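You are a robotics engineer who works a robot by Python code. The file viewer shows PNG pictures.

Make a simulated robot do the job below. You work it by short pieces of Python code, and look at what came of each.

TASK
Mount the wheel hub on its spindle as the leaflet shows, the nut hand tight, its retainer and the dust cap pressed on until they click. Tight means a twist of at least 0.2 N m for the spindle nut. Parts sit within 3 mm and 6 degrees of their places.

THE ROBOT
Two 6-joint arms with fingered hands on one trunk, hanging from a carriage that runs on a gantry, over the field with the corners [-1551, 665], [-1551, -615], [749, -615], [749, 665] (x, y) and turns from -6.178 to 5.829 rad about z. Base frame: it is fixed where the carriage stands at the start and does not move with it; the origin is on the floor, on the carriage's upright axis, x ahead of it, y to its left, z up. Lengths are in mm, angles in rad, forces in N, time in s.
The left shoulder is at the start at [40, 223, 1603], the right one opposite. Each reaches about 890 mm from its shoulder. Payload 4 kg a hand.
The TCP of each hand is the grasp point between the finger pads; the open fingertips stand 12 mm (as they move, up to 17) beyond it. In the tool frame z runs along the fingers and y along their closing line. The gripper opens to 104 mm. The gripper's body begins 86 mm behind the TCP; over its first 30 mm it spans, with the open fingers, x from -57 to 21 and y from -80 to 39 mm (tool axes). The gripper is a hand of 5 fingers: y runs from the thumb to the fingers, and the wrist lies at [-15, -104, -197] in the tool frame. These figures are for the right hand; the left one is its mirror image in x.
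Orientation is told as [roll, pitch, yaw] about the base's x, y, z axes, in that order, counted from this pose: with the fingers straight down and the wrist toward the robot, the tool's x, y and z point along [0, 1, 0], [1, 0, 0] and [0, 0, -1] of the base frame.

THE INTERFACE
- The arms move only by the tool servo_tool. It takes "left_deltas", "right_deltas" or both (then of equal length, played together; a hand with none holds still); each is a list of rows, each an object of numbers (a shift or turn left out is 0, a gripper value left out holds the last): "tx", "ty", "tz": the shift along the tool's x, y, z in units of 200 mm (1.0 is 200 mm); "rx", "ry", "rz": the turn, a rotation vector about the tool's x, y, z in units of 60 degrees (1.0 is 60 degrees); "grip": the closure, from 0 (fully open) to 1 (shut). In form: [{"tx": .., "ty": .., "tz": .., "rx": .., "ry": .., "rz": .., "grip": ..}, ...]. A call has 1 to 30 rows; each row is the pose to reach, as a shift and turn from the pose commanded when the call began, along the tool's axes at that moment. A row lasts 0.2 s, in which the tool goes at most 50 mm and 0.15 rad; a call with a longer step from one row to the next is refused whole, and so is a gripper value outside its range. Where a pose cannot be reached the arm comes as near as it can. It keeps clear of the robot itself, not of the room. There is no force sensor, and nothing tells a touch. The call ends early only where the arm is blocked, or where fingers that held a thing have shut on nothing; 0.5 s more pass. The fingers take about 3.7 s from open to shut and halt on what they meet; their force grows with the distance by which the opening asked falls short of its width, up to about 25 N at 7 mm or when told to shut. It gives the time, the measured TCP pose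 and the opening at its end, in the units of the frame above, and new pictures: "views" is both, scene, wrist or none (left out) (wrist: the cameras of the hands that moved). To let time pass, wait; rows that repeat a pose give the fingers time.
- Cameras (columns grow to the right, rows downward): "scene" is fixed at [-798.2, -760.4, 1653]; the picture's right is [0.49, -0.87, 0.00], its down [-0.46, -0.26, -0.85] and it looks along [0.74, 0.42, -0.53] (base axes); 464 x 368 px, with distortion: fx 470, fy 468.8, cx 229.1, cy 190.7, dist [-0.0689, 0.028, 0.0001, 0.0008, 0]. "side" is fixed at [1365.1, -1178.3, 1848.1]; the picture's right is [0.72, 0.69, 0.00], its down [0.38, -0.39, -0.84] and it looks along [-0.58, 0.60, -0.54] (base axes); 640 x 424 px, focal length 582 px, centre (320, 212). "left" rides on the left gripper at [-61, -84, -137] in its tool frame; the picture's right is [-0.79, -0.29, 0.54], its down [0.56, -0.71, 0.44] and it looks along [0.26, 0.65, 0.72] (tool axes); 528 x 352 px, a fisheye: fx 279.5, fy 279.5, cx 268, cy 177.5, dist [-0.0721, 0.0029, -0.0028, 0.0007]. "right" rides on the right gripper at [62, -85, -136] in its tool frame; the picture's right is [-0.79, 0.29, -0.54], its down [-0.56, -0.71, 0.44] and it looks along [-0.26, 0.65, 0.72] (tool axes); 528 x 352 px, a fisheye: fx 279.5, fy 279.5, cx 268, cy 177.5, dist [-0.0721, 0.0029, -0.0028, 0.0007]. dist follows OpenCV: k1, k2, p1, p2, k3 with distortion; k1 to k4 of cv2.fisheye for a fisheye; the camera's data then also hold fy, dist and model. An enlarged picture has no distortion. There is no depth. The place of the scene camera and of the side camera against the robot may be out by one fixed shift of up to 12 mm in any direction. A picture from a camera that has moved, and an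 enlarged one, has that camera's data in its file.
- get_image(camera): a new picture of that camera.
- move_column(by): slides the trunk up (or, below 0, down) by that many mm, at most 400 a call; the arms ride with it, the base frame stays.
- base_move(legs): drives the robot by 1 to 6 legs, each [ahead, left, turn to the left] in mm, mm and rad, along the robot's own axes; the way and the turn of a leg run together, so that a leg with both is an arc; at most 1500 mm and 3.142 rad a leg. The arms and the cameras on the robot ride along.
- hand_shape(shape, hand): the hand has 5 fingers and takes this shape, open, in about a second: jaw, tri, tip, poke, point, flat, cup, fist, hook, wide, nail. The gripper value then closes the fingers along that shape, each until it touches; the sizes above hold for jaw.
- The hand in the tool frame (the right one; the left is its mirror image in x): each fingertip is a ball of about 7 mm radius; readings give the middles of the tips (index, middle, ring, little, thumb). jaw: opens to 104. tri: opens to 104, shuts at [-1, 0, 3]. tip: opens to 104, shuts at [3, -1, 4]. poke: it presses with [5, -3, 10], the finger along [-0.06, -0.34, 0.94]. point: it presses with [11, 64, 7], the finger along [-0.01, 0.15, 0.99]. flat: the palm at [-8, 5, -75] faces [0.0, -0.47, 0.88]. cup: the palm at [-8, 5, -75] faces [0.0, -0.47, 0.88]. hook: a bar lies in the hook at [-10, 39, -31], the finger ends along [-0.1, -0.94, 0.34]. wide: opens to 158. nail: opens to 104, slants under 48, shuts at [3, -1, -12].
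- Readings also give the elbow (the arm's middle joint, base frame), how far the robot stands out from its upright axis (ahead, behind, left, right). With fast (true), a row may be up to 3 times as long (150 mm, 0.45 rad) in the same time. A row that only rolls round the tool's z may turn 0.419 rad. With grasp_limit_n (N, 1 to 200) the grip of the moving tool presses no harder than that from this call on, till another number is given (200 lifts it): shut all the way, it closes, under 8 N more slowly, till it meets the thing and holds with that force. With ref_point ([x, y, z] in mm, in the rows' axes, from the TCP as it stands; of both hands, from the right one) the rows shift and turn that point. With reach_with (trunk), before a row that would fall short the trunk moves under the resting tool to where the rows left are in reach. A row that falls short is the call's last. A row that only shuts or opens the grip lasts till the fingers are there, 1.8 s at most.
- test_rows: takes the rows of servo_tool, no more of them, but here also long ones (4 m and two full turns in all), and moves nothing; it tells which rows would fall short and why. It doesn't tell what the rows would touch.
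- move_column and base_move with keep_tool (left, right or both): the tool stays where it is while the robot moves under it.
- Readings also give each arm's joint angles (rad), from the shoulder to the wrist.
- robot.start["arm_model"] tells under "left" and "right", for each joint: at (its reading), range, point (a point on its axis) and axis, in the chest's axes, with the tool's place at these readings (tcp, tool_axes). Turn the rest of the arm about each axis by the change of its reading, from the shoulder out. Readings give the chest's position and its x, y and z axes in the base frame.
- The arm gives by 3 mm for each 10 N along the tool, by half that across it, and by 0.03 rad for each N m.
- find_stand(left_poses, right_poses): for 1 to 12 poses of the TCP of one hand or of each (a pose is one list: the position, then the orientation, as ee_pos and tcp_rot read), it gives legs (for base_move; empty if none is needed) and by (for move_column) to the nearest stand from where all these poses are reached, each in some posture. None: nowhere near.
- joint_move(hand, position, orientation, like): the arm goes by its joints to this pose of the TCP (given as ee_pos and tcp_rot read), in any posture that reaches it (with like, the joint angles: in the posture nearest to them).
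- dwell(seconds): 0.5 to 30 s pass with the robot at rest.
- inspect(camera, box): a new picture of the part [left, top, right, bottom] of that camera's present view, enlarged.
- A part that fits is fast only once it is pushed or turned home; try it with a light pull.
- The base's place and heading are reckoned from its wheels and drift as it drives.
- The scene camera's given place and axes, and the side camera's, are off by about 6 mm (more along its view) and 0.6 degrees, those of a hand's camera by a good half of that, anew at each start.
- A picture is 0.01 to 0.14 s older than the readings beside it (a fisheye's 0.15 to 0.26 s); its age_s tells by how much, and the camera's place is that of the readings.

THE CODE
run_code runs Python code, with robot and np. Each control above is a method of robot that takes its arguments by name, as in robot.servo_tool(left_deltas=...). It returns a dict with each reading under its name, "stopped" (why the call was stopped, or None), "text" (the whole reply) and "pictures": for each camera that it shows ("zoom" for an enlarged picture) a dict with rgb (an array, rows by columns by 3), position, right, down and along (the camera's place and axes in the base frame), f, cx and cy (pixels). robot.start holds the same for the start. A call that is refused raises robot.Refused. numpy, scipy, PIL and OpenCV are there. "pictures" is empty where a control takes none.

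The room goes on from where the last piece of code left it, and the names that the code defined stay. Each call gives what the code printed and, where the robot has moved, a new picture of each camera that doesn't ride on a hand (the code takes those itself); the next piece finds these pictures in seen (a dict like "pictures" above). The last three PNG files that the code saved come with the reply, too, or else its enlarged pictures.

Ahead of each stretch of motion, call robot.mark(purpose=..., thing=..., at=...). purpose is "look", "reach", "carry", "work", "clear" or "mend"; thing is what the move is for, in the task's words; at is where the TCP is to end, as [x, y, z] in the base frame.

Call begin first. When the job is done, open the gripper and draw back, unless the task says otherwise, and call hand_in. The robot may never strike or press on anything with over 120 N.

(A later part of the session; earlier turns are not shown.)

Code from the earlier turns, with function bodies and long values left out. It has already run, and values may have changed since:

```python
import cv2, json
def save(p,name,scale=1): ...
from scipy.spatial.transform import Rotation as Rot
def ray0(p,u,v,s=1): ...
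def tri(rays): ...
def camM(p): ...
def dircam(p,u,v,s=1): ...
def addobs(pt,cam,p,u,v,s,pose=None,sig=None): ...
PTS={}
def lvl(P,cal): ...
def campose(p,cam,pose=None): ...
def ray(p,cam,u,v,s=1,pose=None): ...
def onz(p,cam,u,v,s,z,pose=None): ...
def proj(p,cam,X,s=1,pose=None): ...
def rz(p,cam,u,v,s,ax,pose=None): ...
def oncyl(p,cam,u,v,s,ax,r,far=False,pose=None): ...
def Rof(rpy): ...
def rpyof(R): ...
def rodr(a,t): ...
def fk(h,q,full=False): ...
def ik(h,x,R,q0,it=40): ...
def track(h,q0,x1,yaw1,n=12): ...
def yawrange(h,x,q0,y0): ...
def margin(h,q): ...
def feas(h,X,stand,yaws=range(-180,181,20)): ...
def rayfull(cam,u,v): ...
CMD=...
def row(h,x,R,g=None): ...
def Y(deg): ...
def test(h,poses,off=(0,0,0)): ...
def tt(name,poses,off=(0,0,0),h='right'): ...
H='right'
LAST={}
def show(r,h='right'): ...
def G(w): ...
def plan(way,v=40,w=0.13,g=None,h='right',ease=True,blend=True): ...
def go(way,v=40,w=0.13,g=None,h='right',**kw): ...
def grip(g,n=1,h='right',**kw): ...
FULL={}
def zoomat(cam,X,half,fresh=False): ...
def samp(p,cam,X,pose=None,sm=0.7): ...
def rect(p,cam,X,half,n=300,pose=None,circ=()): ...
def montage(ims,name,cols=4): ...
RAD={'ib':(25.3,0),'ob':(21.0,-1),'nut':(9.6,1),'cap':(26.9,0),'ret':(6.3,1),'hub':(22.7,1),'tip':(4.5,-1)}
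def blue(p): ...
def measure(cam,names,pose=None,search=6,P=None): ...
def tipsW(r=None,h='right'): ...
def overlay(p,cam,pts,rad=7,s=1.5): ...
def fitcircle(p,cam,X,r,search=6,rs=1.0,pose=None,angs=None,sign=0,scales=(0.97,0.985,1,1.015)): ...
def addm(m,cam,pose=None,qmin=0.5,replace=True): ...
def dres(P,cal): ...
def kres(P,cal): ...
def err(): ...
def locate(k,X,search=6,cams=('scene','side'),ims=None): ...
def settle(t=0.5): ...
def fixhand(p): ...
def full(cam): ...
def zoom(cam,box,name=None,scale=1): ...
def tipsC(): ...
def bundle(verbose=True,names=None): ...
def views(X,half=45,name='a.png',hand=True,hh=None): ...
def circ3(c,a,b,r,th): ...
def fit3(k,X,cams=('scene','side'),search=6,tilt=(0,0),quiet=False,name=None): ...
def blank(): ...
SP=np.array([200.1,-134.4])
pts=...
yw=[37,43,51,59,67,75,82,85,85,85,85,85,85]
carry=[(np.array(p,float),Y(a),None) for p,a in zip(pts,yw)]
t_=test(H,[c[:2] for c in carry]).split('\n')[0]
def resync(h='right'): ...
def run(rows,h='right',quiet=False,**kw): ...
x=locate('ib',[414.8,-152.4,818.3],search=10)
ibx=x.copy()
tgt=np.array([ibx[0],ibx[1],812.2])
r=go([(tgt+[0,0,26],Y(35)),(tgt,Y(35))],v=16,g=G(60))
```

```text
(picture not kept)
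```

```python
def tips3(): return [LAST['right_fingertips'][i] for i in(0,1,4)]
for F in (10,13,16):
    r=grip(G(40),n=2,grasp_limit_n=F,quiet=True);print(F,r['time_s'],r['right_width'],r['right_ee_pos'],tips3())
    c,_,_=fit3('ib',ibx);fit3('ib',ibx,('right',))
    if abs(tips3()[2][0])>1.8 or np.linalg.norm(c-ibx)>2.5: break
views(tgt,40);
```

```text
10 31.6 46.2 [413.1, -152.1, 812.4] [[7.7, 30.6, 3.8], [-9.4, 29.5, 4.0], [0.1, -32.2, 3.1]]
ib ('scene', 'side') centre [ 414.49 -151.99  818.31] tilt(deg about x,y) [-0.4 -0.2] q 0.52 | in tool [-0.03 -0.13 -6.11]
ib ('right',) centre [ 415.95 -152.66  815.57] tilt(deg about x,y) [ 0.1 -2.1] q 0.62 | in tool [-1.42  0.68 -3.37]
13 32.3 45.8 [413.1, -151.9, 812.4] [[7.7, 30.6, 3.8], [-9.4, 29.5, 4.0], [0.1, -32.2, 3.1]]
ib ('scene', 'side') centre [ 414.49 -152.    818.41] tilt(deg about x,y) [-0.2 -0.1] q 0.57 | in tool [-0.03 -0.13 -6.21]
ib ('right',) centre [ 416.03 -152.84  815.16] tilt(deg about x,y) [ 0.1 -2.2] q 0.62 | in tool [-1.6   0.65 -2.96]
16 32.9 45.6 [413.1, -151.9, 812.3] [[7.7, 30.6, 3.8], [-9.4, 29.5, 4.0], [0.1, -32.2, 3.1]]
ib ('scene', 'side') centre [ 414.5  -152.    818.43] tilt(deg about x,y) [-0.2 -0. ] q 0.54 | in tool [-0.04 -0.13 -6.23]
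ib ('right',) centre [ 415.82 -152.87  815.77] tilt(deg about x,y) [-0.2 -2. ] q 0.62 | in tool [-1.51  0.46 -3.57]
at 33 s; pictures: scene, side, a.png
```

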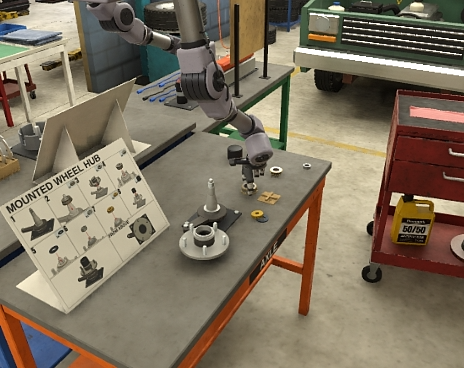

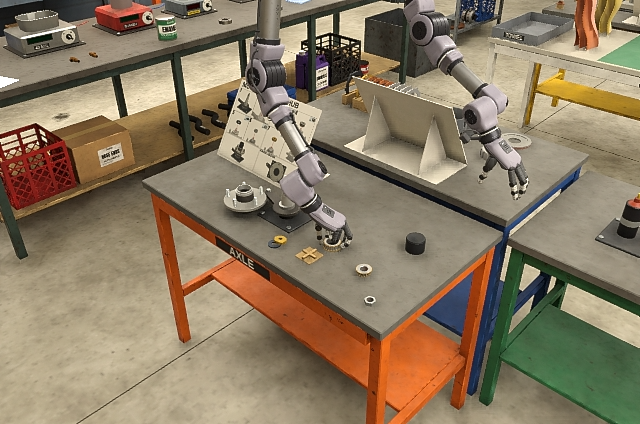

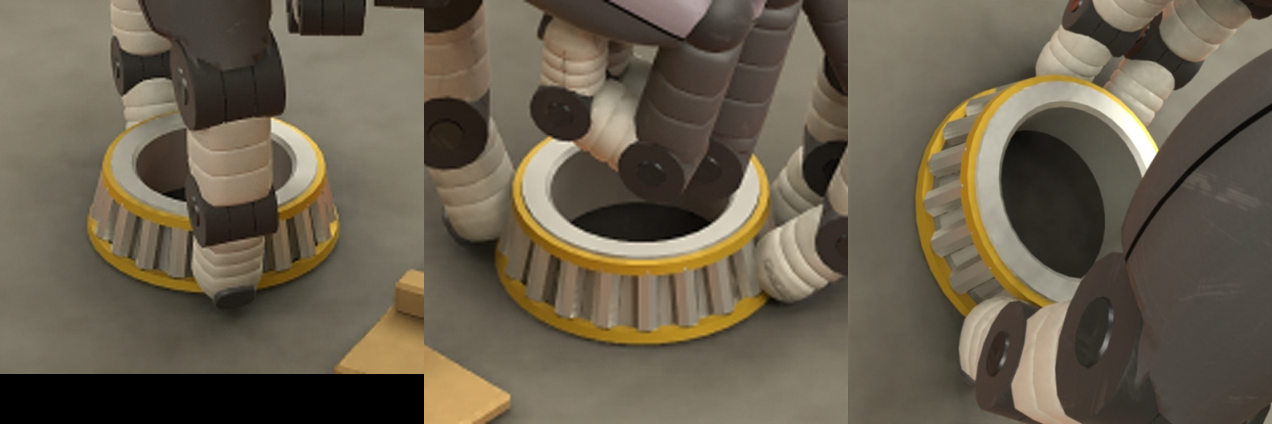

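```python
robot.mark(purpose='carry',thing='inner bearing',at=[*SP,878])
r=go([(tgt+[0,0,7],Y(35))],v=3);print(tips3())
c,_,_=fit3('ib',ibx+[0,0,5]);
settle(1.0);print(tips3())
c,_,_=fit3('ib',c);fit3('ib',c,('right',))
views(CMD[H][0],40);
```

```text
t 34.2 stopped None | pos [ 413.9 -151.1  820.2] rpy(deg) [ 0.1  0.1 35. ] w 45.0 | err [-0.7  0.8  1. ] [ 0.03  0.16 -0.05] | q [-0.13  0.18  0.    1.04  1.04 -0.57 -1.35] chest [115.2, 134.1, 1602.9]
[[7.7, 30.6, 3.8], [-9.4, 29.5, 4.0], [0.1, -32.2, 3.1]]
ib ('scene', 'side') centre [ 415.34 -151.46  825.4 ] tilt(deg about x,y) [-0.1 -0.1] q 0.54 | in tool [-0.08  0.87 -6.2 ]
t 35.2 stopped None | pos [ 414.3 -151.1  820.2] rpy(deg) [ 0.   0.1 35. ] w 45.0 | err [-0.3  0.8  1. ] [-0.07  0.09 -0.05] | q [-0.13  0.18  0.    1.04  1.05 -0.57 -1.35] chest [115.3, 134.0, 1602.9]
[[7.7, 30.6, 3.8], [-9.4, 29.5, 4.0], [0.1, -32.2, 3.1]]
ib ('scene', 'side') centre [ 415.52 -151.27  825.25] tilt(deg about x,y) [-0.2 -0.5] q 0.59 | in tool [-0.02  1.13 -6.05]
ib ('right',) centre [ 416.08 -152.77  822.22] tilt(deg about x,y) [-0. -2.] q 0.62 | in tool [-1.58  0.73 -3.02]
at 35 s; pictures: scene, side, a.png
```

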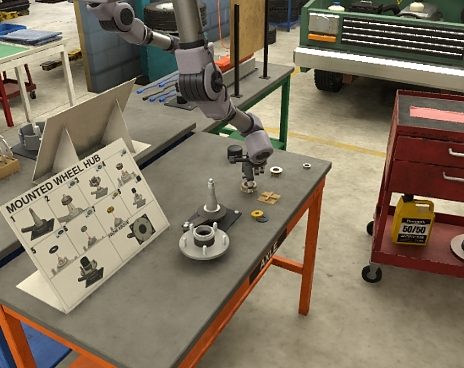

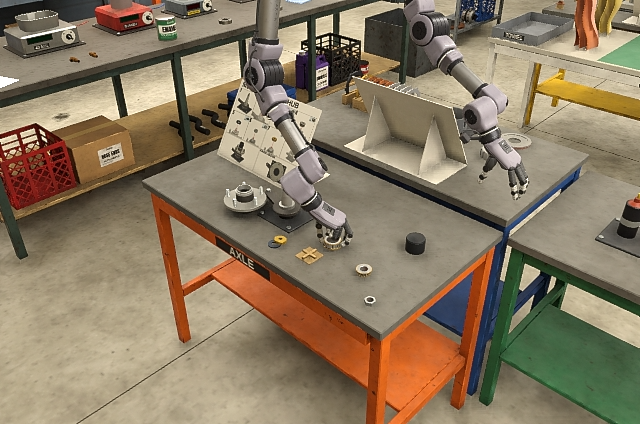

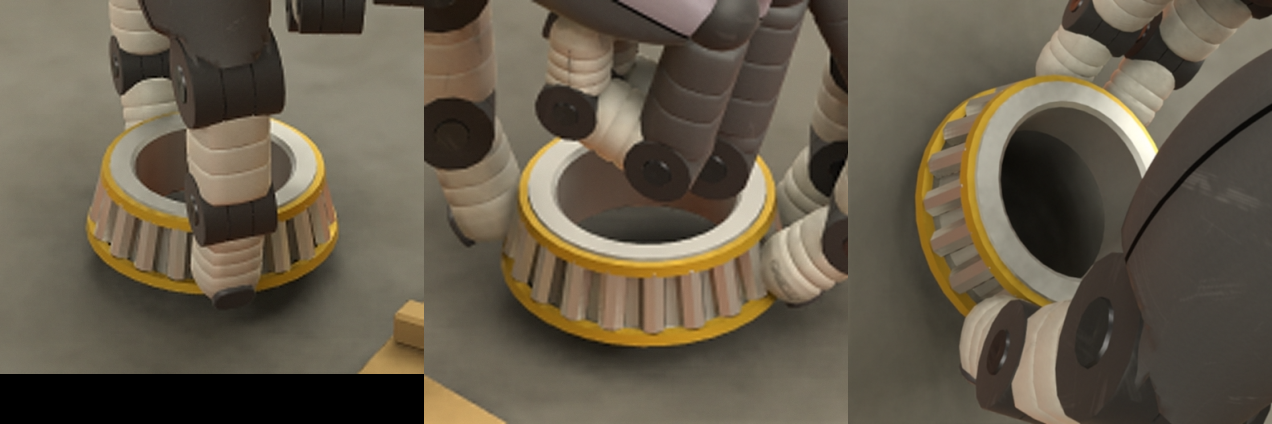

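```python
def splan(way,v=35,w=0.13,k=3,g=None,h='right'):
    """constant-speed path through way, smoothed by a moving mean over k rows; way items: (xyz,R) or (xyz,R,v)"""
    P=[CMD[h]]+[(np.array(q[0],float),q[1]) for q in way];cost=[0]
    for a,b,q in zip(P[:-1],P[1:],way):
        vv=q[2] if len(q)>2 else v
        cost.append(cost[-1]+max(np.linalg.norm(b[0]-a[0])/vv,np.linalg.norm(Rot.from_matrix(b[1]@a[1].T).as_rotvec())/w,1e-6))
    T=cost[-1];n=int(np.ceil(T+k-1e-9));out=[]
    def at(s):
        s=min(max(s,0),T);i=min(max(np.searchsorted(cost,s-1e-12)-1,0),len(P)-2);f=(s-cost[i])/(cost[i+1]-cost[i]);a,b=P[i],P[i+1]
        return a[0]+(b[0]-a[0])*f,Rot.from_rotvec(f*Rot.from_matrix(b[1]@a[1].T).as_rotvec()).as_matrix()@a[1]
    for s in np.linspace(0,T+k,n+1)[1:]:
        q=[at(s-d) for d in np.linspace(0,k,15)]
        out.append((np.mean([a[0] for a in q],0),Rot.from_matrix([a[1] for a in q]).mean().as_matrix(),g))
    return out
def sgo(way,v=35,w=0.13,k=3,g=None,h='right',check=True,**kw):
    rows=splan(way,v,w,k,g,h)
    if check:
        t_=test(h,[c[:2] for c in rows[:30]]).split('\n')[0]
        assert 'every row' in t_,t_
    return run(rows,h,**kw)
way=[([410,-151,845],Y(37),12),([350,-146,945],Y(55),25),([280,-140,984],Y(70),25),([*SP,984],Y(85),22),([*SP,950],Y(85),9)]
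r=sgo(way,k=3);print(tips3())
c,_,_=fit3('ib',CMD[H][0]+[0,0,6])
views(CMD[H][0],50);
```

```text
t 39.8 stopped None | pos [ 200.  -134.1  949.3] rpy(deg) [ 0.1 -0.1 85. ] w 45.1 | err [-0.1  0.3 -0.7] [ 0.06  0.05 -0.03] | q [-0.76  0.38  0.    1.88  1.03 -1.08 -1.7 ] chest [115.3, 134.0, 1602.9]
[[7.7, 30.6, 3.8], [-9.4, 29.5, 4.0], [0.1, -32.2, 3.1]]
ib ('scene', 'side') centre [ 202.08 -134.15  956.06] tilt(deg about x,y) [0.3 0. ] q 0.63 | in tool [-1.95  0.42 -6.06]
at 40 s; pictures: scene, side, a.png
```

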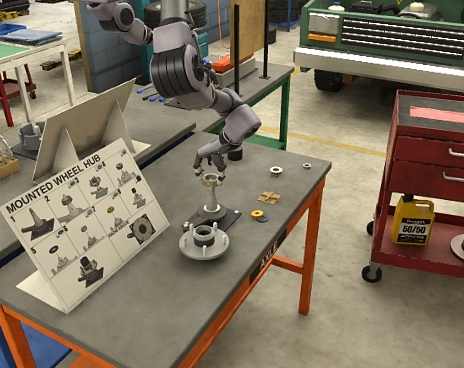

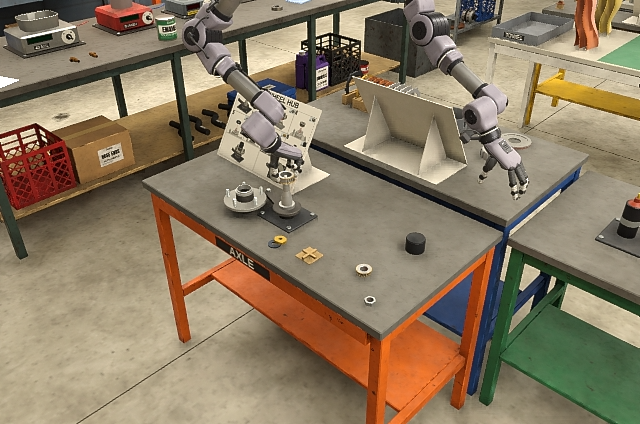

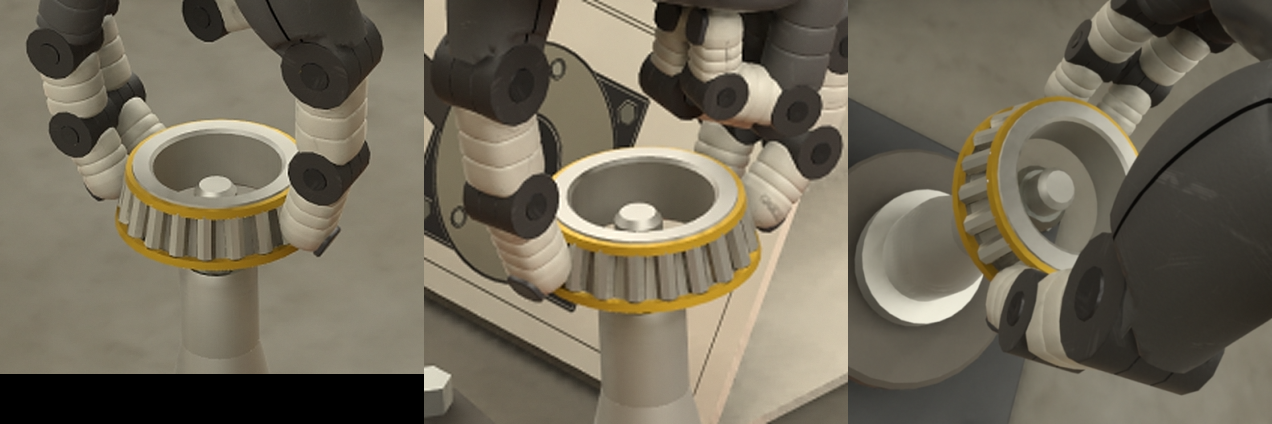

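```python
RAD['collar']=(25.0,-1)
col=locate('collar',[*SP,850.6],search=3);tp=locate('tip',[*SP,950.2],search=2)
d=np.r_[(col[:2]+tp[:2])/2-c[:2],0];print(d)
p0=CMD[H][0]+d
r=sgo([([p0[0],p0[1],935],Y(85),14),([p0[0],p0[1],888],Y(85),14)],k=2)
c,_,_=fit3('ib',CMD[H][0]+[0,0,6])
views([*SP,915],65,hh=70);
```

```text
scene collar [-0.27 -0.37  0.  ] 24.96 0.78
side collar [ 0.45 -0.52  0.  ] 24.85 0.8
-> collar [ 200.18 -134.57  850.3 ] [0.03 0.03]
scene tip [0.01 0.08 0.  ] 4.46 0.87
side tip [-0.02 -0.02  0.  ] 4.52 0.88
-> tip [ 200.06 -134.38  950.21] [0.03 0.03]
[-1.9571 -0.3158  0.    ]
t 41.6 stopped None | pos [ 197.5 -134.2  887.5] rpy(deg) [ 0.1 -0.1 85. ] w 44.9 | err [-0.6  0.5 -0.5] [ 0.06  0.05 -0.03] | q [-0.62  0.29  0.    1.6   1.05 -1.05 -1.88] chest [115.3, 134.0, 1602.9]
ib ('scene', 'side') centre [ 199.92 -134.25  893.86] tilt(deg about x,y) [0.3 0.1] q 0.47 | in tool [-1.73  0.62 -5.86]
at 42 s; pictures: scene, side, a.png
```

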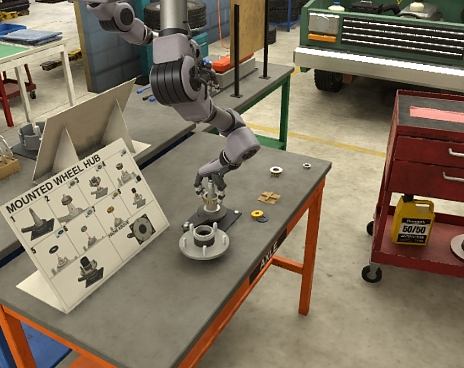

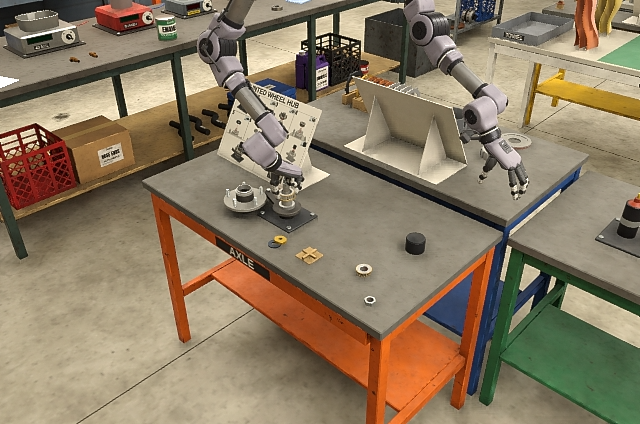

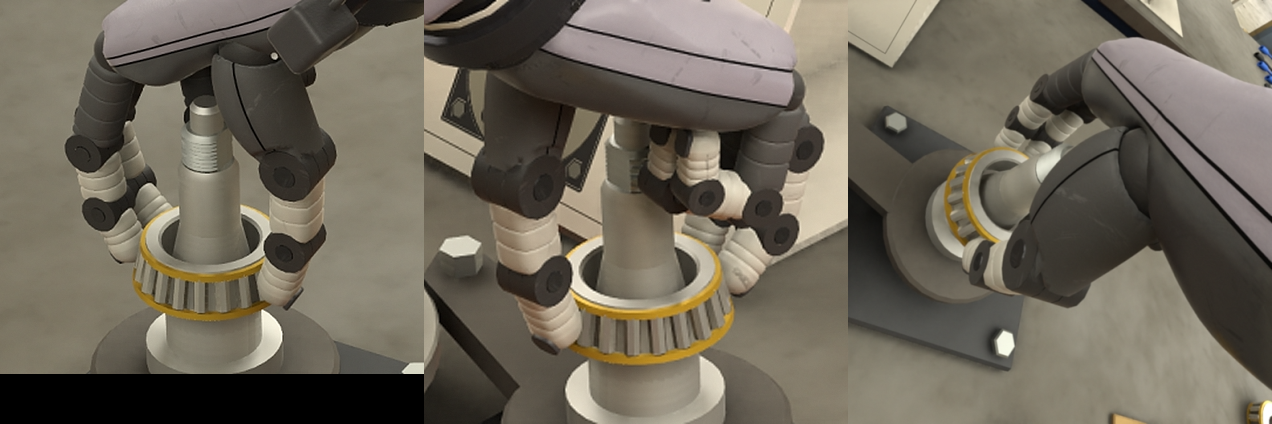

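```python
p1=np.array([p0[0]+0.2,p0[1]-0.2,877.0])
r=go([(p1,Y(85))],v=4)
c,_,_=fit3('ib',CMD[H][0]+[0,0,6])
r=grip(G(40),n=4,grasp_limit_n=8)
c,_,_=fit3('ib',[*SP,875],search=14)
views([*SP,880],50);
```

```text
t 42.6 stopped None | pos [ 198.3 -134.3  878.2] rpy(deg) [ 0.1 -0.1 85. ] w 45.2 | err [-0.   0.6  1.2] [ 0.06  0.05 -0.03] | q [-0.6   0.28  0.    1.55  1.05 -1.04 -1.92] chest [115.3, 134.0, 1602.9]
ib ('scene', 'side') centre [ 199.63 -134.45  883.04] tilt(deg about x,y) [0.3 0.7] q 0.46 | in tool [-1.24  0.58 -6.04]
t 43.6 stopped None | pos [ 198.3 -134.2  878.1] rpy(deg) [ 0.1 -0.1 85. ] w 45.6 | err [-0.   0.7  1.1] [ 0.06  0.05 -0.03] | q [-0.6   0.28  0.    1.55  1.05 -1.04 -1.92] chest [115.3, 134.0, 1602.9]
ib ('scene', 'side') centre [ 200.11 -134.63  882.41] tilt(deg about x,y) [-0.4 -0.2] q 0.46 | in tool [-1.74  0.44 -5.41]
at 44 s; pictures: scene, side, a.png
```

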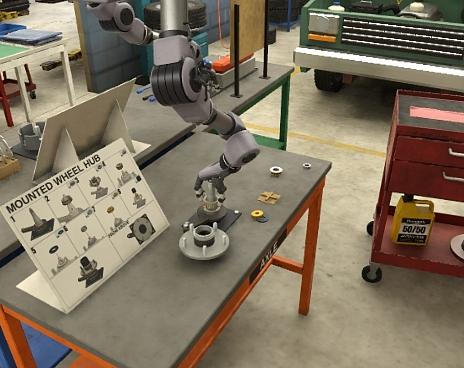

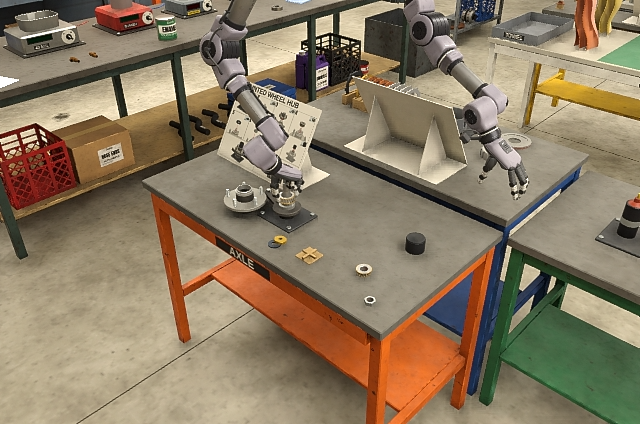

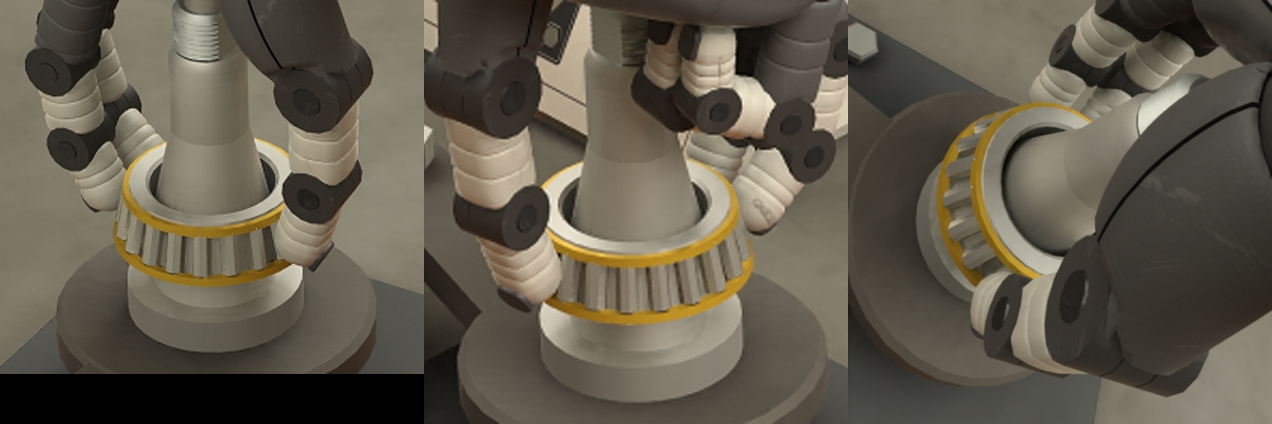

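```python
robot.mark(purpose='clear',thing='inner bearing',at=[*SP,975])
r=grip(G(68))
c,_,_=fit3('ib',[*SP,869],search=10)
views([*SP,875],50);
```

```text
t 44.8 stopped None | pos [ 198.2 -134.2  878. ] rpy(deg) [ 0.1 -0.1 85. ] w 65.5 | err [-0.1  0.7  1. ] [ 0.06  0.05 -0.03] | q [-0.6   0.28  0.    1.55  1.05 -1.04 -1.92] chest [115.3, 134.0, 1602.9]
ib ('scene', 'side') centre [ 200.34 -134.76  868.12] tilt(deg about x,y) [0.  0.6] q 0.52 | in tool [-1.97  0.32  8.88]
at 45 s; pictures: scene, side, a.png
```

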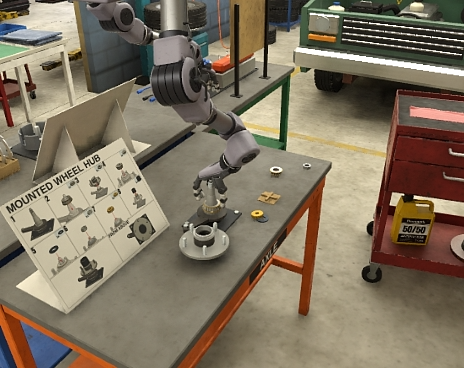

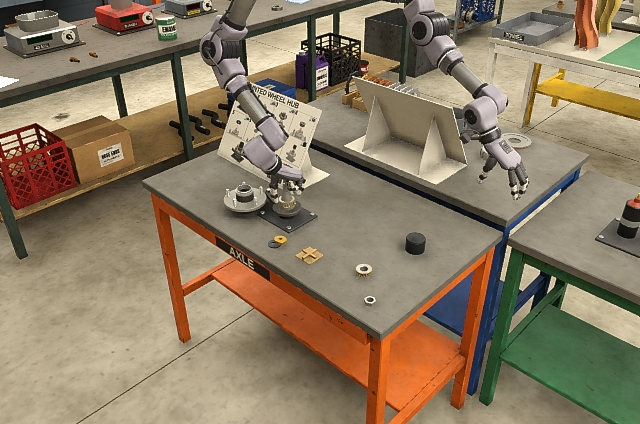

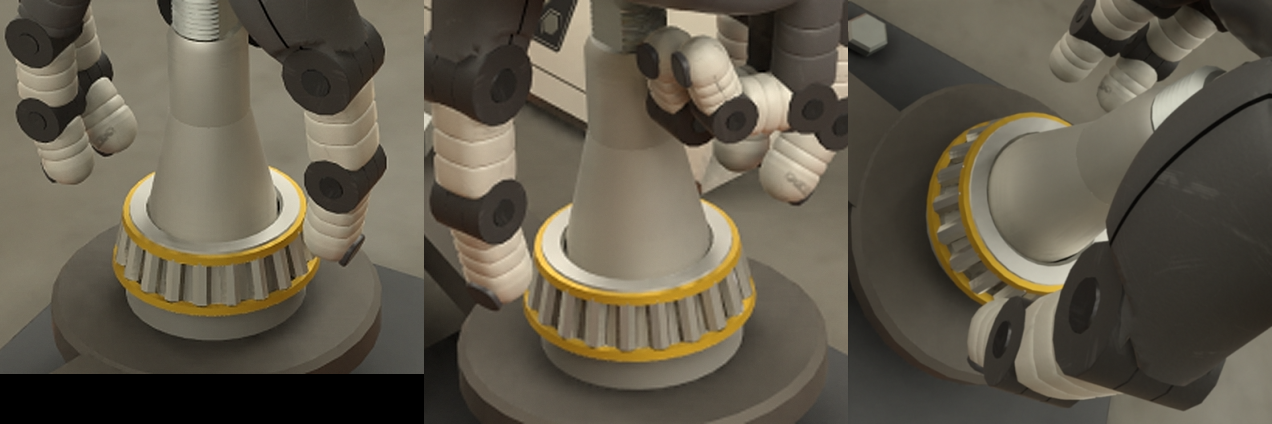

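```python
hub=PTS['hub'].copy();print(hub,[round(float(np.degrees(np.arctan2(*(PTS['st'+c]-hub)[1::-1]))),1) for c in 'ABCDE'])
hx,hy=hub[:2]
print(test(H,[([*SP,975],Y(90)),([hx,hy,900],Y(117)),([hx,hy,858],Y(117)),([hx,hy,930],Y(117)),([hx+25,hy+10,1000],Y(122)),([hx+60,hy+25,1024],Y(127)),([*SP,1024],Y(137)),([*SP,908],Y(137))]).split('\n')[0])
robot.mark(purpose='reach',thing='wheel hub',at=[hx,hy,858.5])
r=sgo([([p1[0],p1[1],985],Y(88)),([hx+25,hy+10,975],Y(112)),([hx,hy,893],Y(117))],v=38,k=2,g=G(68));settle()
m1,i1=measure('right',['hub']);fit3('hub',hub,('right',));print(tips3())
views([hx,hy,875],65);
```

```text
[  62.1468 -192.7701  874.2255] [-1.9, 69.9, 141.9, -145.8, -73.8]
every row is in reach
t 47.5 stopped None | pos [  62.3 -193.1  894.2] rpy(deg) [  0.1  -0.1 117.3] w 65.5 | err [ 0.2 -0.3  1.2] [-0.    0.13  0.28] | q [-0.78  0.38  0.    1.57  1.   -1.19 -2.4 ] chest [115.4, 134.0, 1602.9]
t 48.0 stopped None | pos [  62.3 -193.1  894.3] rpy(deg) [  0.2  -0.1 117.1] w 65.5 | err [ 0.2 -0.3  1.3] [-0.03  0.18  0.11] | q [-0.78  0.38  0.    1.57  0.99 -1.19 -2.4 ] chest [115.3, 134.0, 1602.9]
right hub [-1.15 -1.48  0.  ] 22.4 0.99
hub ('right',) centre [  61.17 -193.53  873.12] tilt(deg about x,y) [-0.2 -0.3] q 0.99 | in tool [ 1.21 -0.23 19.88]
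[[9.1, 40.8, 3.5], [-9.8, 41.4, 4.0], [-0.5, -41.5, 3.1]]
at 48 s; pictures: scene, side, a.png
```

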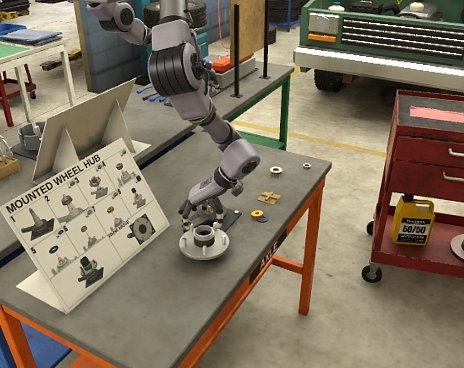

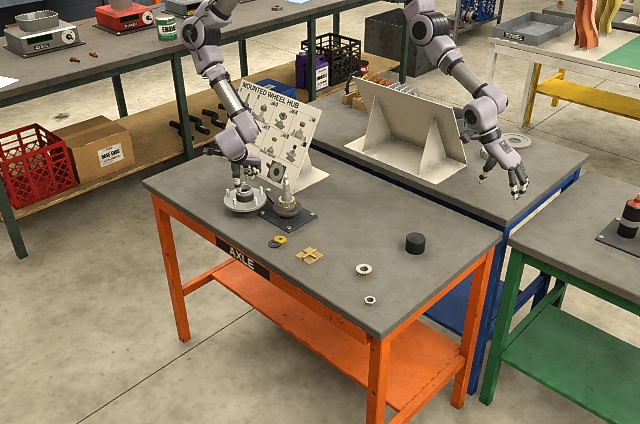

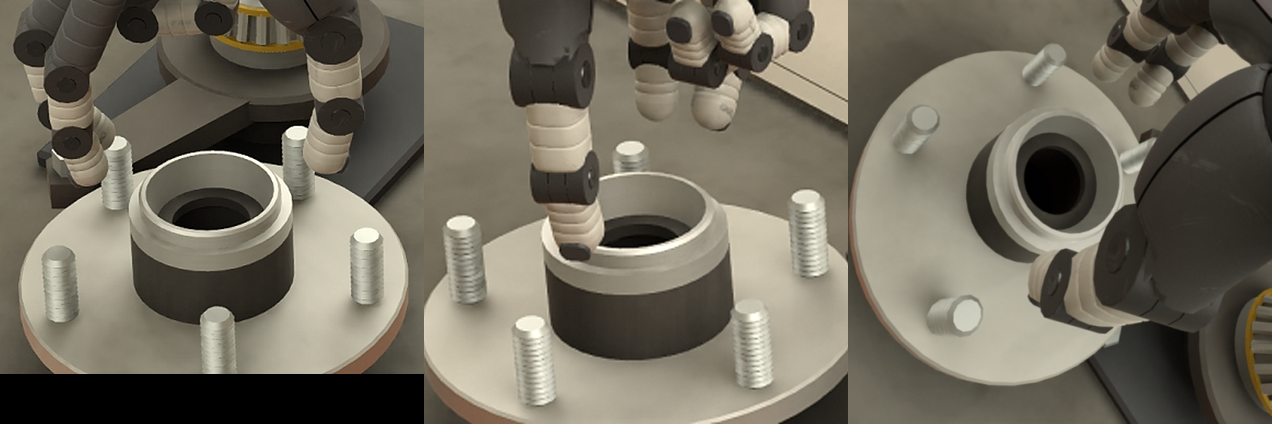

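```python
tgt=CMD[H][0]+Y(117)@[1.6,-0.2,0];tgt[2]=857.0
r=sgo([(tgt,Y(117))],v=14,k=1.5)
for F,w_ in ((14,48),(30,40)):
    r=grip(G(w_),n=3,grasp_limit_n=F,quiet=True);print(F,r['time_s'],r['right_width'],r['right_ee_pos'],tips3())
    c,_,_=fit3('hub',hub)
    if abs(tips3()[2][0])>2.5 or np.linalg.norm(c-hub)>3: break
views([hx,hy,865],60);
```

```text
t 49.4 stopped None | pos [  61.3 -195.1  857.9] rpy(deg) [  0.2  -0.1 117.1] w 65.5 | err [ 0.5 -1.4  0.9] [-0.03  0.18  0.11] | q [-0.68  0.33  0.    1.37  0.98 -1.17 -2.5 ] chest [115.3, 134.0, 1602.9]
14 51.3 50.8 [61.4, -195.3, 857.8] [[8.7, 33.3, 4.0], [-10.3, 33.3, 3.6], [-0.3, -34.7, 2.2]]
hub ('scene', 'side') centre [  62.2  -192.73  874.18] tilt(deg about x,y) [ 0.  -0.2] q 0.78 | in tool [ -1.66   0.22 -17.18]
30 52.0 46.8 [61.4, -195.5, 857.8] [[7.4, 32.5, 4.0], [-10.3, 33.3, 3.6], [-0.2, -32.9, 2.7]]
hub ('scene', 'side') centre [  62.19 -192.72  874.18] tilt(deg about x,y) [ 0.1 -0.2] q 0.78 | in tool [ -1.66   0.22 -17.18]
at 52 s; pictures: scene, side, a.png
```

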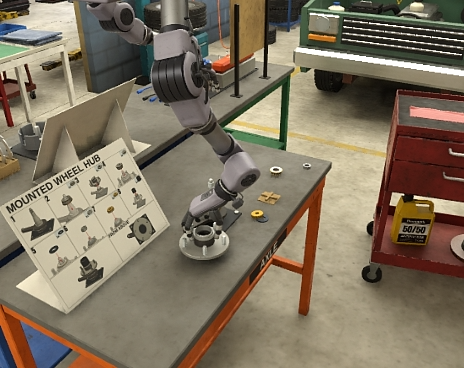

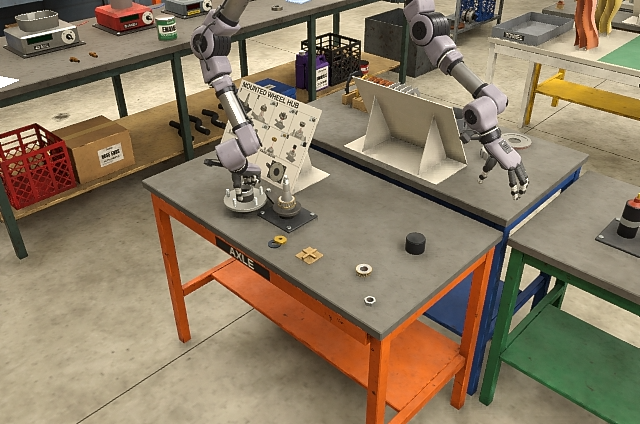

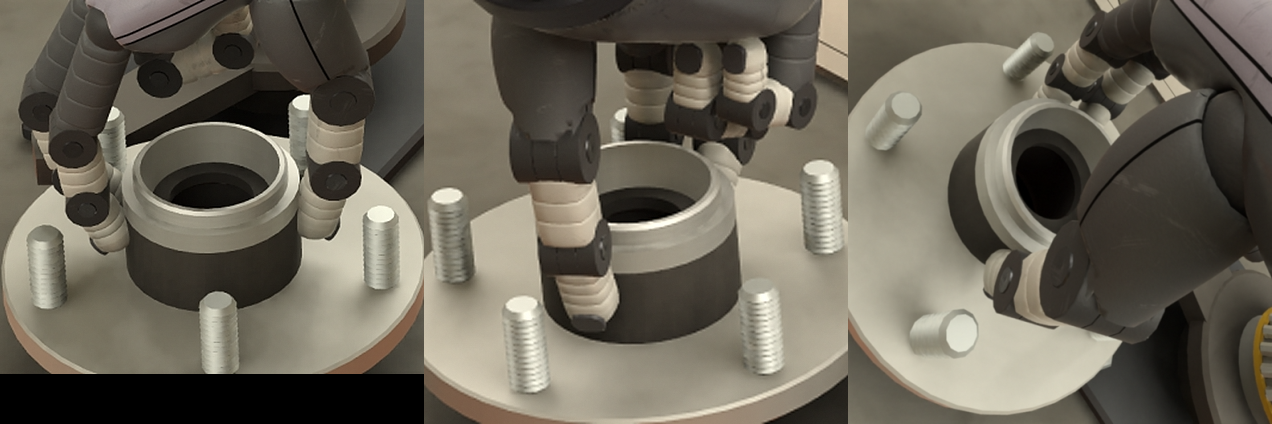

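```python
robot.mark(purpose='carry',thing='wheel hub',at=[*SP,908])
r=run([(tgt,Y(117),G(34))]+plan([(tgt+[0,0,12],Y(117))],v=4));print(tips3())
c,_,_=fit3('hub',hub+[0,0,6],search=10)
settle(0.8);print(tips3())
c,_,_=fit3('hub',c);fit3('hub',c,('right',))
views([hx,hy,855],85);
```

```text
t 53.5 stopped None | pos [  60.6 -194.3  870.9] rpy(deg) [  0.3   0.1 117.2] w 44.7 | err [-0.2 -0.6  1.9] [-0.23  0.2   0.23] | q [-0.72  0.35  0.    1.45  0.98 -1.18 -2.46] chest [115.3, 134.1, 1603.0]
[[7.7, 32.2, 4.2], [-9.2, 32.1, 4.2], [-1.1, -33.4, 3.2]]
hub ('scene', 'side') centre [  61.56 -192.44  874.17] tilt(deg about x,y) [ 0.2 -0.1] q 0.77 | in tool [-1.22  0.76 -5.17]
t 54.3 stopped None | pos [  60.7 -194.3  870.8] rpy(deg) [  0.3   0.1 117.2] w 44.7 | err [-0.1 -0.6  1.8] [-0.23  0.2   0.23] | q [-0.72  0.35  0.    1.45  0.98 -1.18 -2.46] chest [115.4, 134.1, 1602.9]
[[7.7, 32.2, 4.2], [-9.2, 32.1, 4.2], [-1.1, -33.4, 3.2]]
hub ('scene', 'side') centre [  61.59 -192.45  874.2 ] tilt(deg about x,y) [ 0.2 -0.1] q 0.79 | in tool [-1.25  0.73 -5.2 ]
hub ('right',) centre [  60.16 -193.23  871.36] tilt(deg about x,y) [ 0.1 -0.1] q 0.72 | in tool [ 0.38  0.69 -2.36]
at 54 s; pictures: scene, side, a.png
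```

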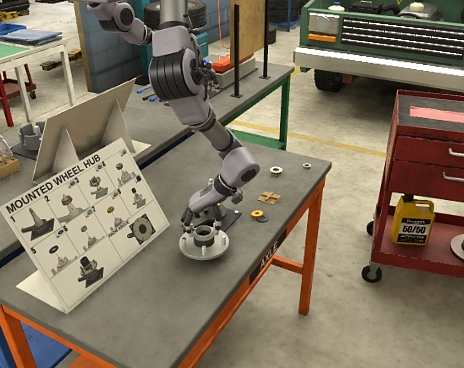

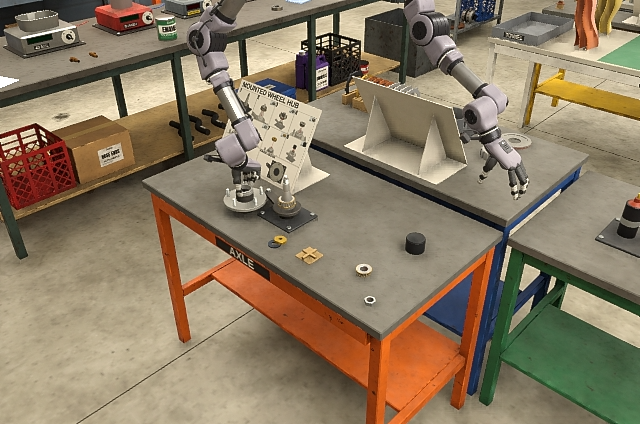

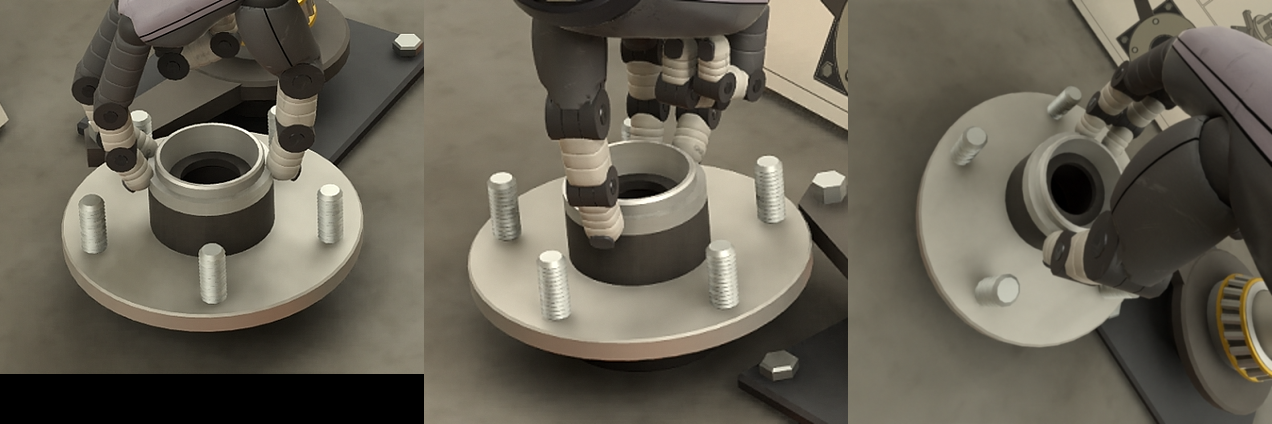

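```python
hub=np.array([61.6,-192.45,874.2]);hx,hy=hub[:2]
robot.mark(purpose='mend',thing='wheel hub',at=[hx,hy,820])
grip(G(62),quiet=True)
r=sgo([([hx,hy,882],Y(117)),([hx,hy,896],Y(140))],v=15,k=1)
r=robot.hand_shape(shape='wide',hand='right');show(r);print(r['right_fingertips'])
pa=zoomat('scene',[hx,hy,900],105,True);pb=zoomat('side',[hx,hy,900],105,True)
save(pa,'a.png',2);save(pb,'b.png',1.5)
```

```text
t 57.1 stopped None | pos [  60.5 -193.2  896.2] rpy(deg) [ -0.2  -0.1 140. ] w 63.1 | err [-1.1 -0.8  0.2] [ 0.17 -0.07 -0.03] | q [-0.74  0.28  0.    1.59  0.69 -1.38 -2.62] chest [115.3, 134.1, 1602.9]
t 58.0 stopped None | pos [  60.5 -193.   895.9] rpy(deg) [ -0.1  -0.1 139.9] w 147.2 | err [-1.1 -0.6 -0.1] [ 0.08  0.01 -0.14] | q [-0.74  0.28  0.    1.59  0.69 -1.38 -2.62] chest [115.3, 134.0, 1602.9]
[[14.6, 84.2, -15.9], [-9.6, 85.8, -14.9], [-33.3, 77.1, -14.7], [-58.2, 69.7, -30.2], [0.5, -82.8, -12.0]]
at 58 s; pictures: scene, side, a.png, b.png
```

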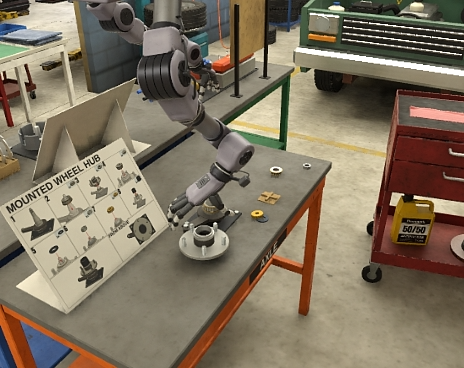

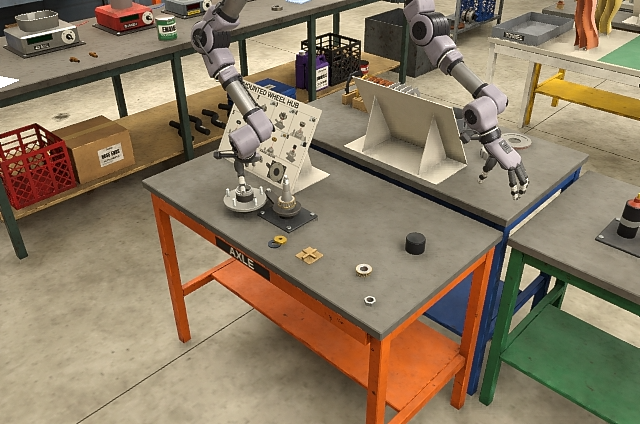

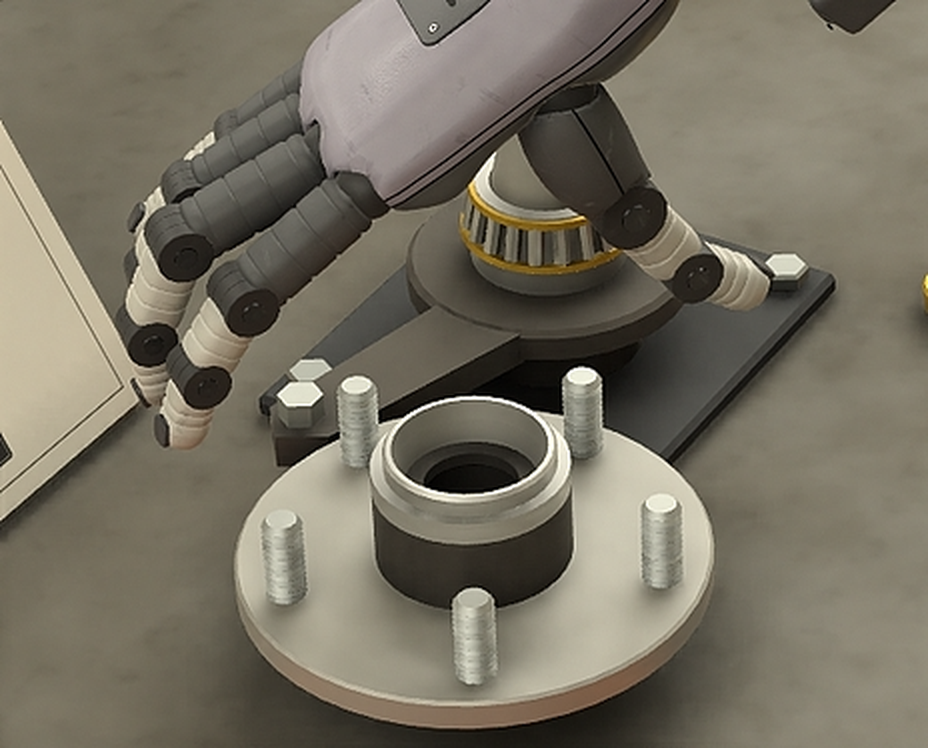

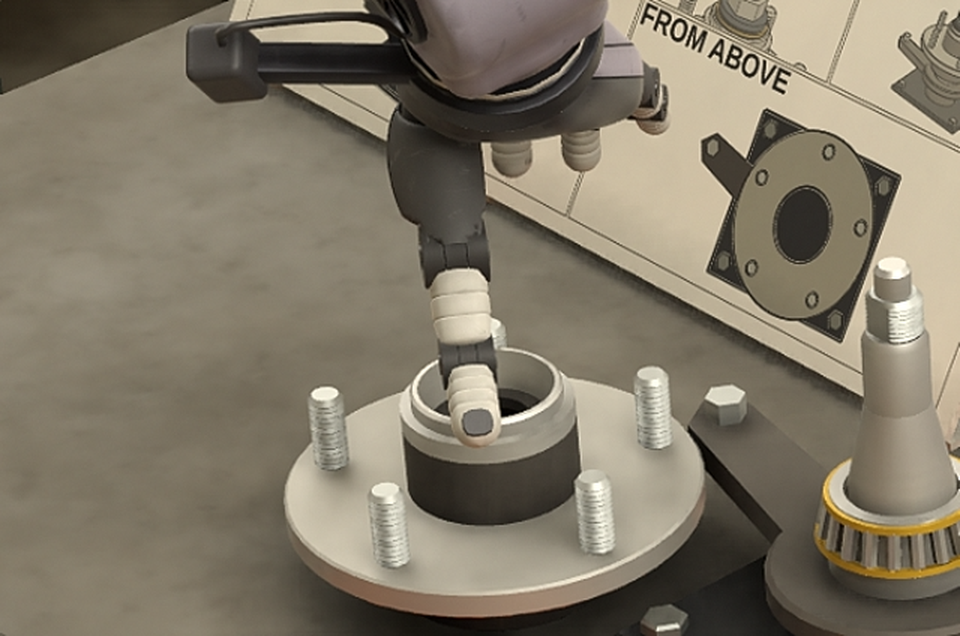

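```python
psi=112
tgt=np.array([hx,hy,858.0])-Y(psi)@[-6,0,0]+Y(psi)@[1.2,0,0]
def Gw(w): return float(np.clip(1-w/158.,0,1))
r=go([(tgt+[0,0,33],Y(psi))],w=0.05,g=Gw(66));settle(0.6);print(LAST['right_fingertips'])
fit3('hub',hub);fit3('hub',hub,('right',))
views([hx,hy,880],70);
```

```text
t 60.9 stopped None | pos [  53.5 -196.   891.3] rpy(deg) [ -0.1   0.2 112.4] w 60.3 | err [-1.4 -0.9  0.3] [-0.12 -0.17  0.41] | q [-0.81  0.4   0.    1.55  1.07 -1.12 -2.38] chest [115.3, 134.0, 1602.9]
t 61.5 stopped None | pos [  53.4 -195.9  891.4] rpy(deg) [ -0.1   0.2 112.4] w 65.9 | err [-1.5 -0.8  0.4] [-0.12 -0.17  0.41] | q [-0.81  0.4   0.    1.55  1.07 -1.12 -2.38] chest [115.3, 134.0, 1602.9]
[[8.4, 39.8, 4.3], [-10.3, 40.0, 4.1], [-29.4, 39.5, 0.5], [-51.7, 37.5, -10.9], [-0.5, -41.0, 2.5]]
hub ('scene', 'side') centre [  61.58 -192.47  874.21] tilt(deg about x,y) [ 0.1 -0.1] q 0.92 | in tool [-7.18 -0.01 16.79]
hub ('right',) centre [  60.73 -192.79  873.2 ] tilt(deg about x,y) [-0.   0.2] q 0.71 | in tool [-6.27  0.01 17.8 ]
at 61 s; pictures: scene, side, a.png
```

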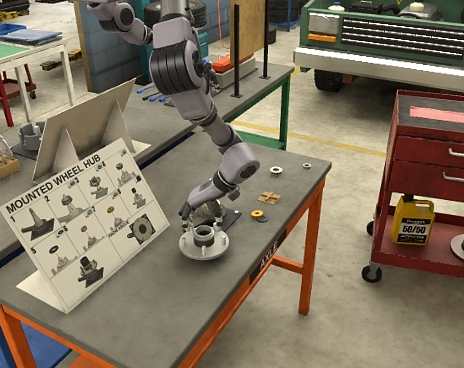

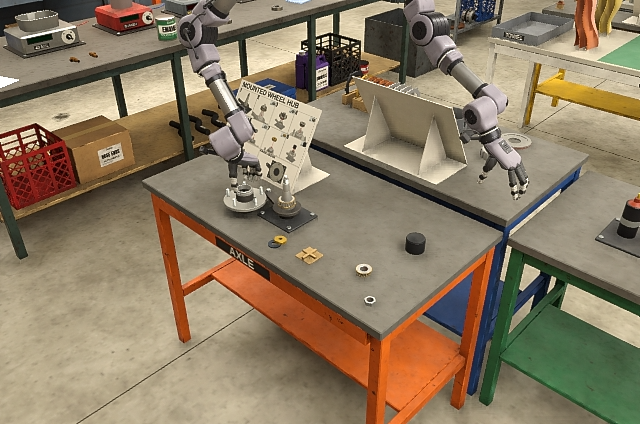

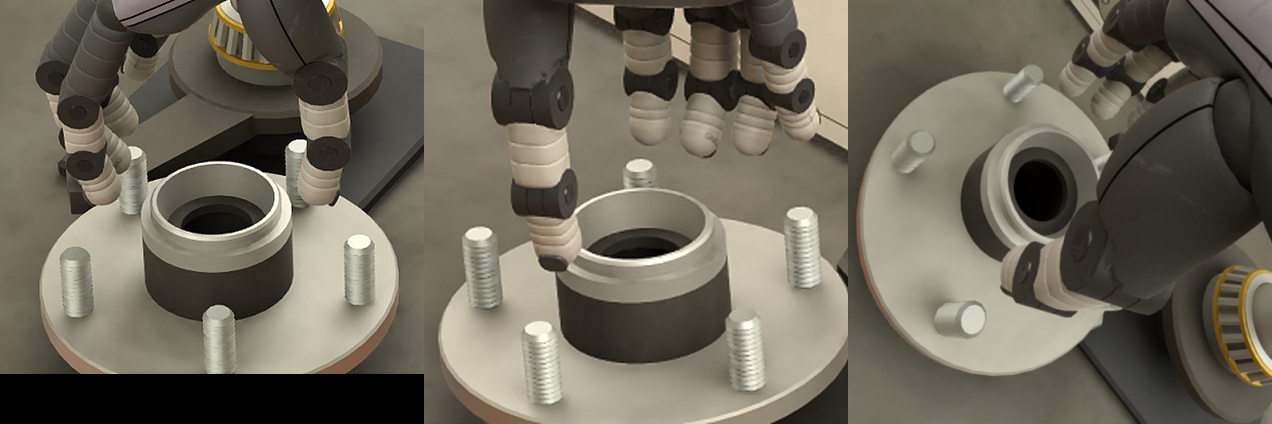

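```python
tgt[2]=858.5
r=sgo([(tgt+Y(psi)@[0,1,0],Y(psi))],v=14,k=1.5);tgt=CMD[H][0].copy()
PA=[];XP=tgt+Y(psi)@[15,10,-85]
def snap(): 
    PA.append((zoomat('scene',XP,45),CMD[H][0].copy()))
snap()
r=grip(Gw(46),n=1,grasp_limit_n=14);print(r['right_fingertips'])
r=grip(1.0,n=3,grasp_limit_n=200);print(r['right_fingertips']);snap()
c,_,_=fit3('hub',hub)
assert r['right_width']>35
robot.mark(purpose='carry',thing='wheel hub',at=[*SP,908])
r=go([(tgt+[0,0,6],Y(psi))],v=2);print(r['right_fingertips']);snap()
c,_,_=fit3('hub',c+[0,0,2])
def shift(p,q):
    a=cv2.cvtColor(p['rgb'],cv2.COLOR_RGB2GRAY).astype(np.float32);b=cv2.cvtColor(q['rgb'],cv2.COLOR_RGB2GRAY).astype(np.float32)
    a=cv2.resize(a,None,fx=3,fy=3,interpolation=cv2.INTER_CUBIC);b=cv2.resize(b,None,fx=3,fy=3,interpolation=cv2.INTER_CUBIC)
    h,w=a.shape;t=a[h//2-200:h//2+130,w//2-250:w//2+250];m=cv2.matchTemplate(b,t,cv2.TM_CCOEFF_NORMED);_,v,_,l=cv2.minMaxLoc(m)
    return np.array([l[0]-(w//2-250),l[1]-(h//2-200)])/3,v
pxz=(proj(PA[0][0],'scene',XP+[0,0,1])-proj(PA[0][0],'scene',XP))[0];print(pxz)
for p,x_ in PA[1:]:
    s_,v_=shift(PA[0][0],p);print('cmd dz',x_[2]-PA[0][1][2],'seen dz',s_[1]/pxz[1],s_,v_)
views([hx,hy,865],70);
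```

```text
t 62.5 stopped None | pos [  54.9 -194.4  858.9] rpy(deg) [ -0.1   0.1 112.4] w 65.9 | err [ 0.4 -0.2  0.4] [-0.01 -0.13  0.41] | q [-0.7   0.35  0.    1.37  1.06 -1.11 -2.48] chest [115.4, 134.0, 1602.9]
t 63.8 stopped None | pos [  55.2 -196.2  858.4] rpy(deg) [ -0.1   0.2 112.4] w 49.3 | err [ 0.7 -2.  -0.1] [-0.12 -0.17  0.41] | q [-0.7   0.35  0.    1.37  1.06 -1.11 -2.48] chest [115.4, 133.8, 1602.9]
[[8.7, 30.2, 3.8], [-10.2, 33.3, 4.5], [-28.3, 27.9, 0.4], [-48.5, 27.7, -12.3], [-0.7, -33.1, 3.1]]
t 64.6 stopped None | pos [  55.1 -195.9  858.5] rpy(deg) [ -0.2   0.2 112.4] w 44.3 | err [ 0.6 -1.7  0. ] [-0.09 -0.22  0.41] | q [-0.7   0.35  0.    1.37  1.06 -1.11 -2.48] chest [115.2, 133.7, 1602.9]
[[7.8, 29.8, 4.1], [-10.3, 33.0, 4.0], [-28.4, 26.3, -0.6], [-49.9, 26.2, -12.0], [-0.7, -33.1, 3.1]]
hub ('scene', 'side') centre [  61.58 -192.45  874.21] tilt(deg about x,y) [ 0.1 -0.1] q 0.87 | in tool [ -7.18  -0.99 -15.71]
t 65.5 stopped None | pos [  53.5 -195.1  861.4] rpy(deg) [ -0.2   0.4 112.2] w 42.7 | err [-1.  -0.9 -3.1] [-0.31 -0.31  0.24] | q [-0.71  0.35  0.    1.38  1.06 -1.11 -2.47] chest [115.3, 134.0, 1602.7]
[[7.8, 29.8, 4.1], [-10.1, 33.3, 5.0], [-28.4, 26.3, -0.6], [-49.9, 26.2, -12.0], [-0.7, -33.1, 3.1]]
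hub ('scene', 'side') centre [  61.51 -192.41  874.19] tilt(deg about x,y) [ 0.1 -0.1] q 0.87 | in tool [-7.13 -0.93 -9.69]
[-0.1777 -3.3317]
cmd dz 0.0 seen dz -0.3001477477844405 [3. 1.] 0.9928017854690552
cmd dz 6.0 seen dz 0.8003939940918412 [ 1.     -2.6667] 0.9920762181282043
at 66 s; pictures: scene, side, a.png
```

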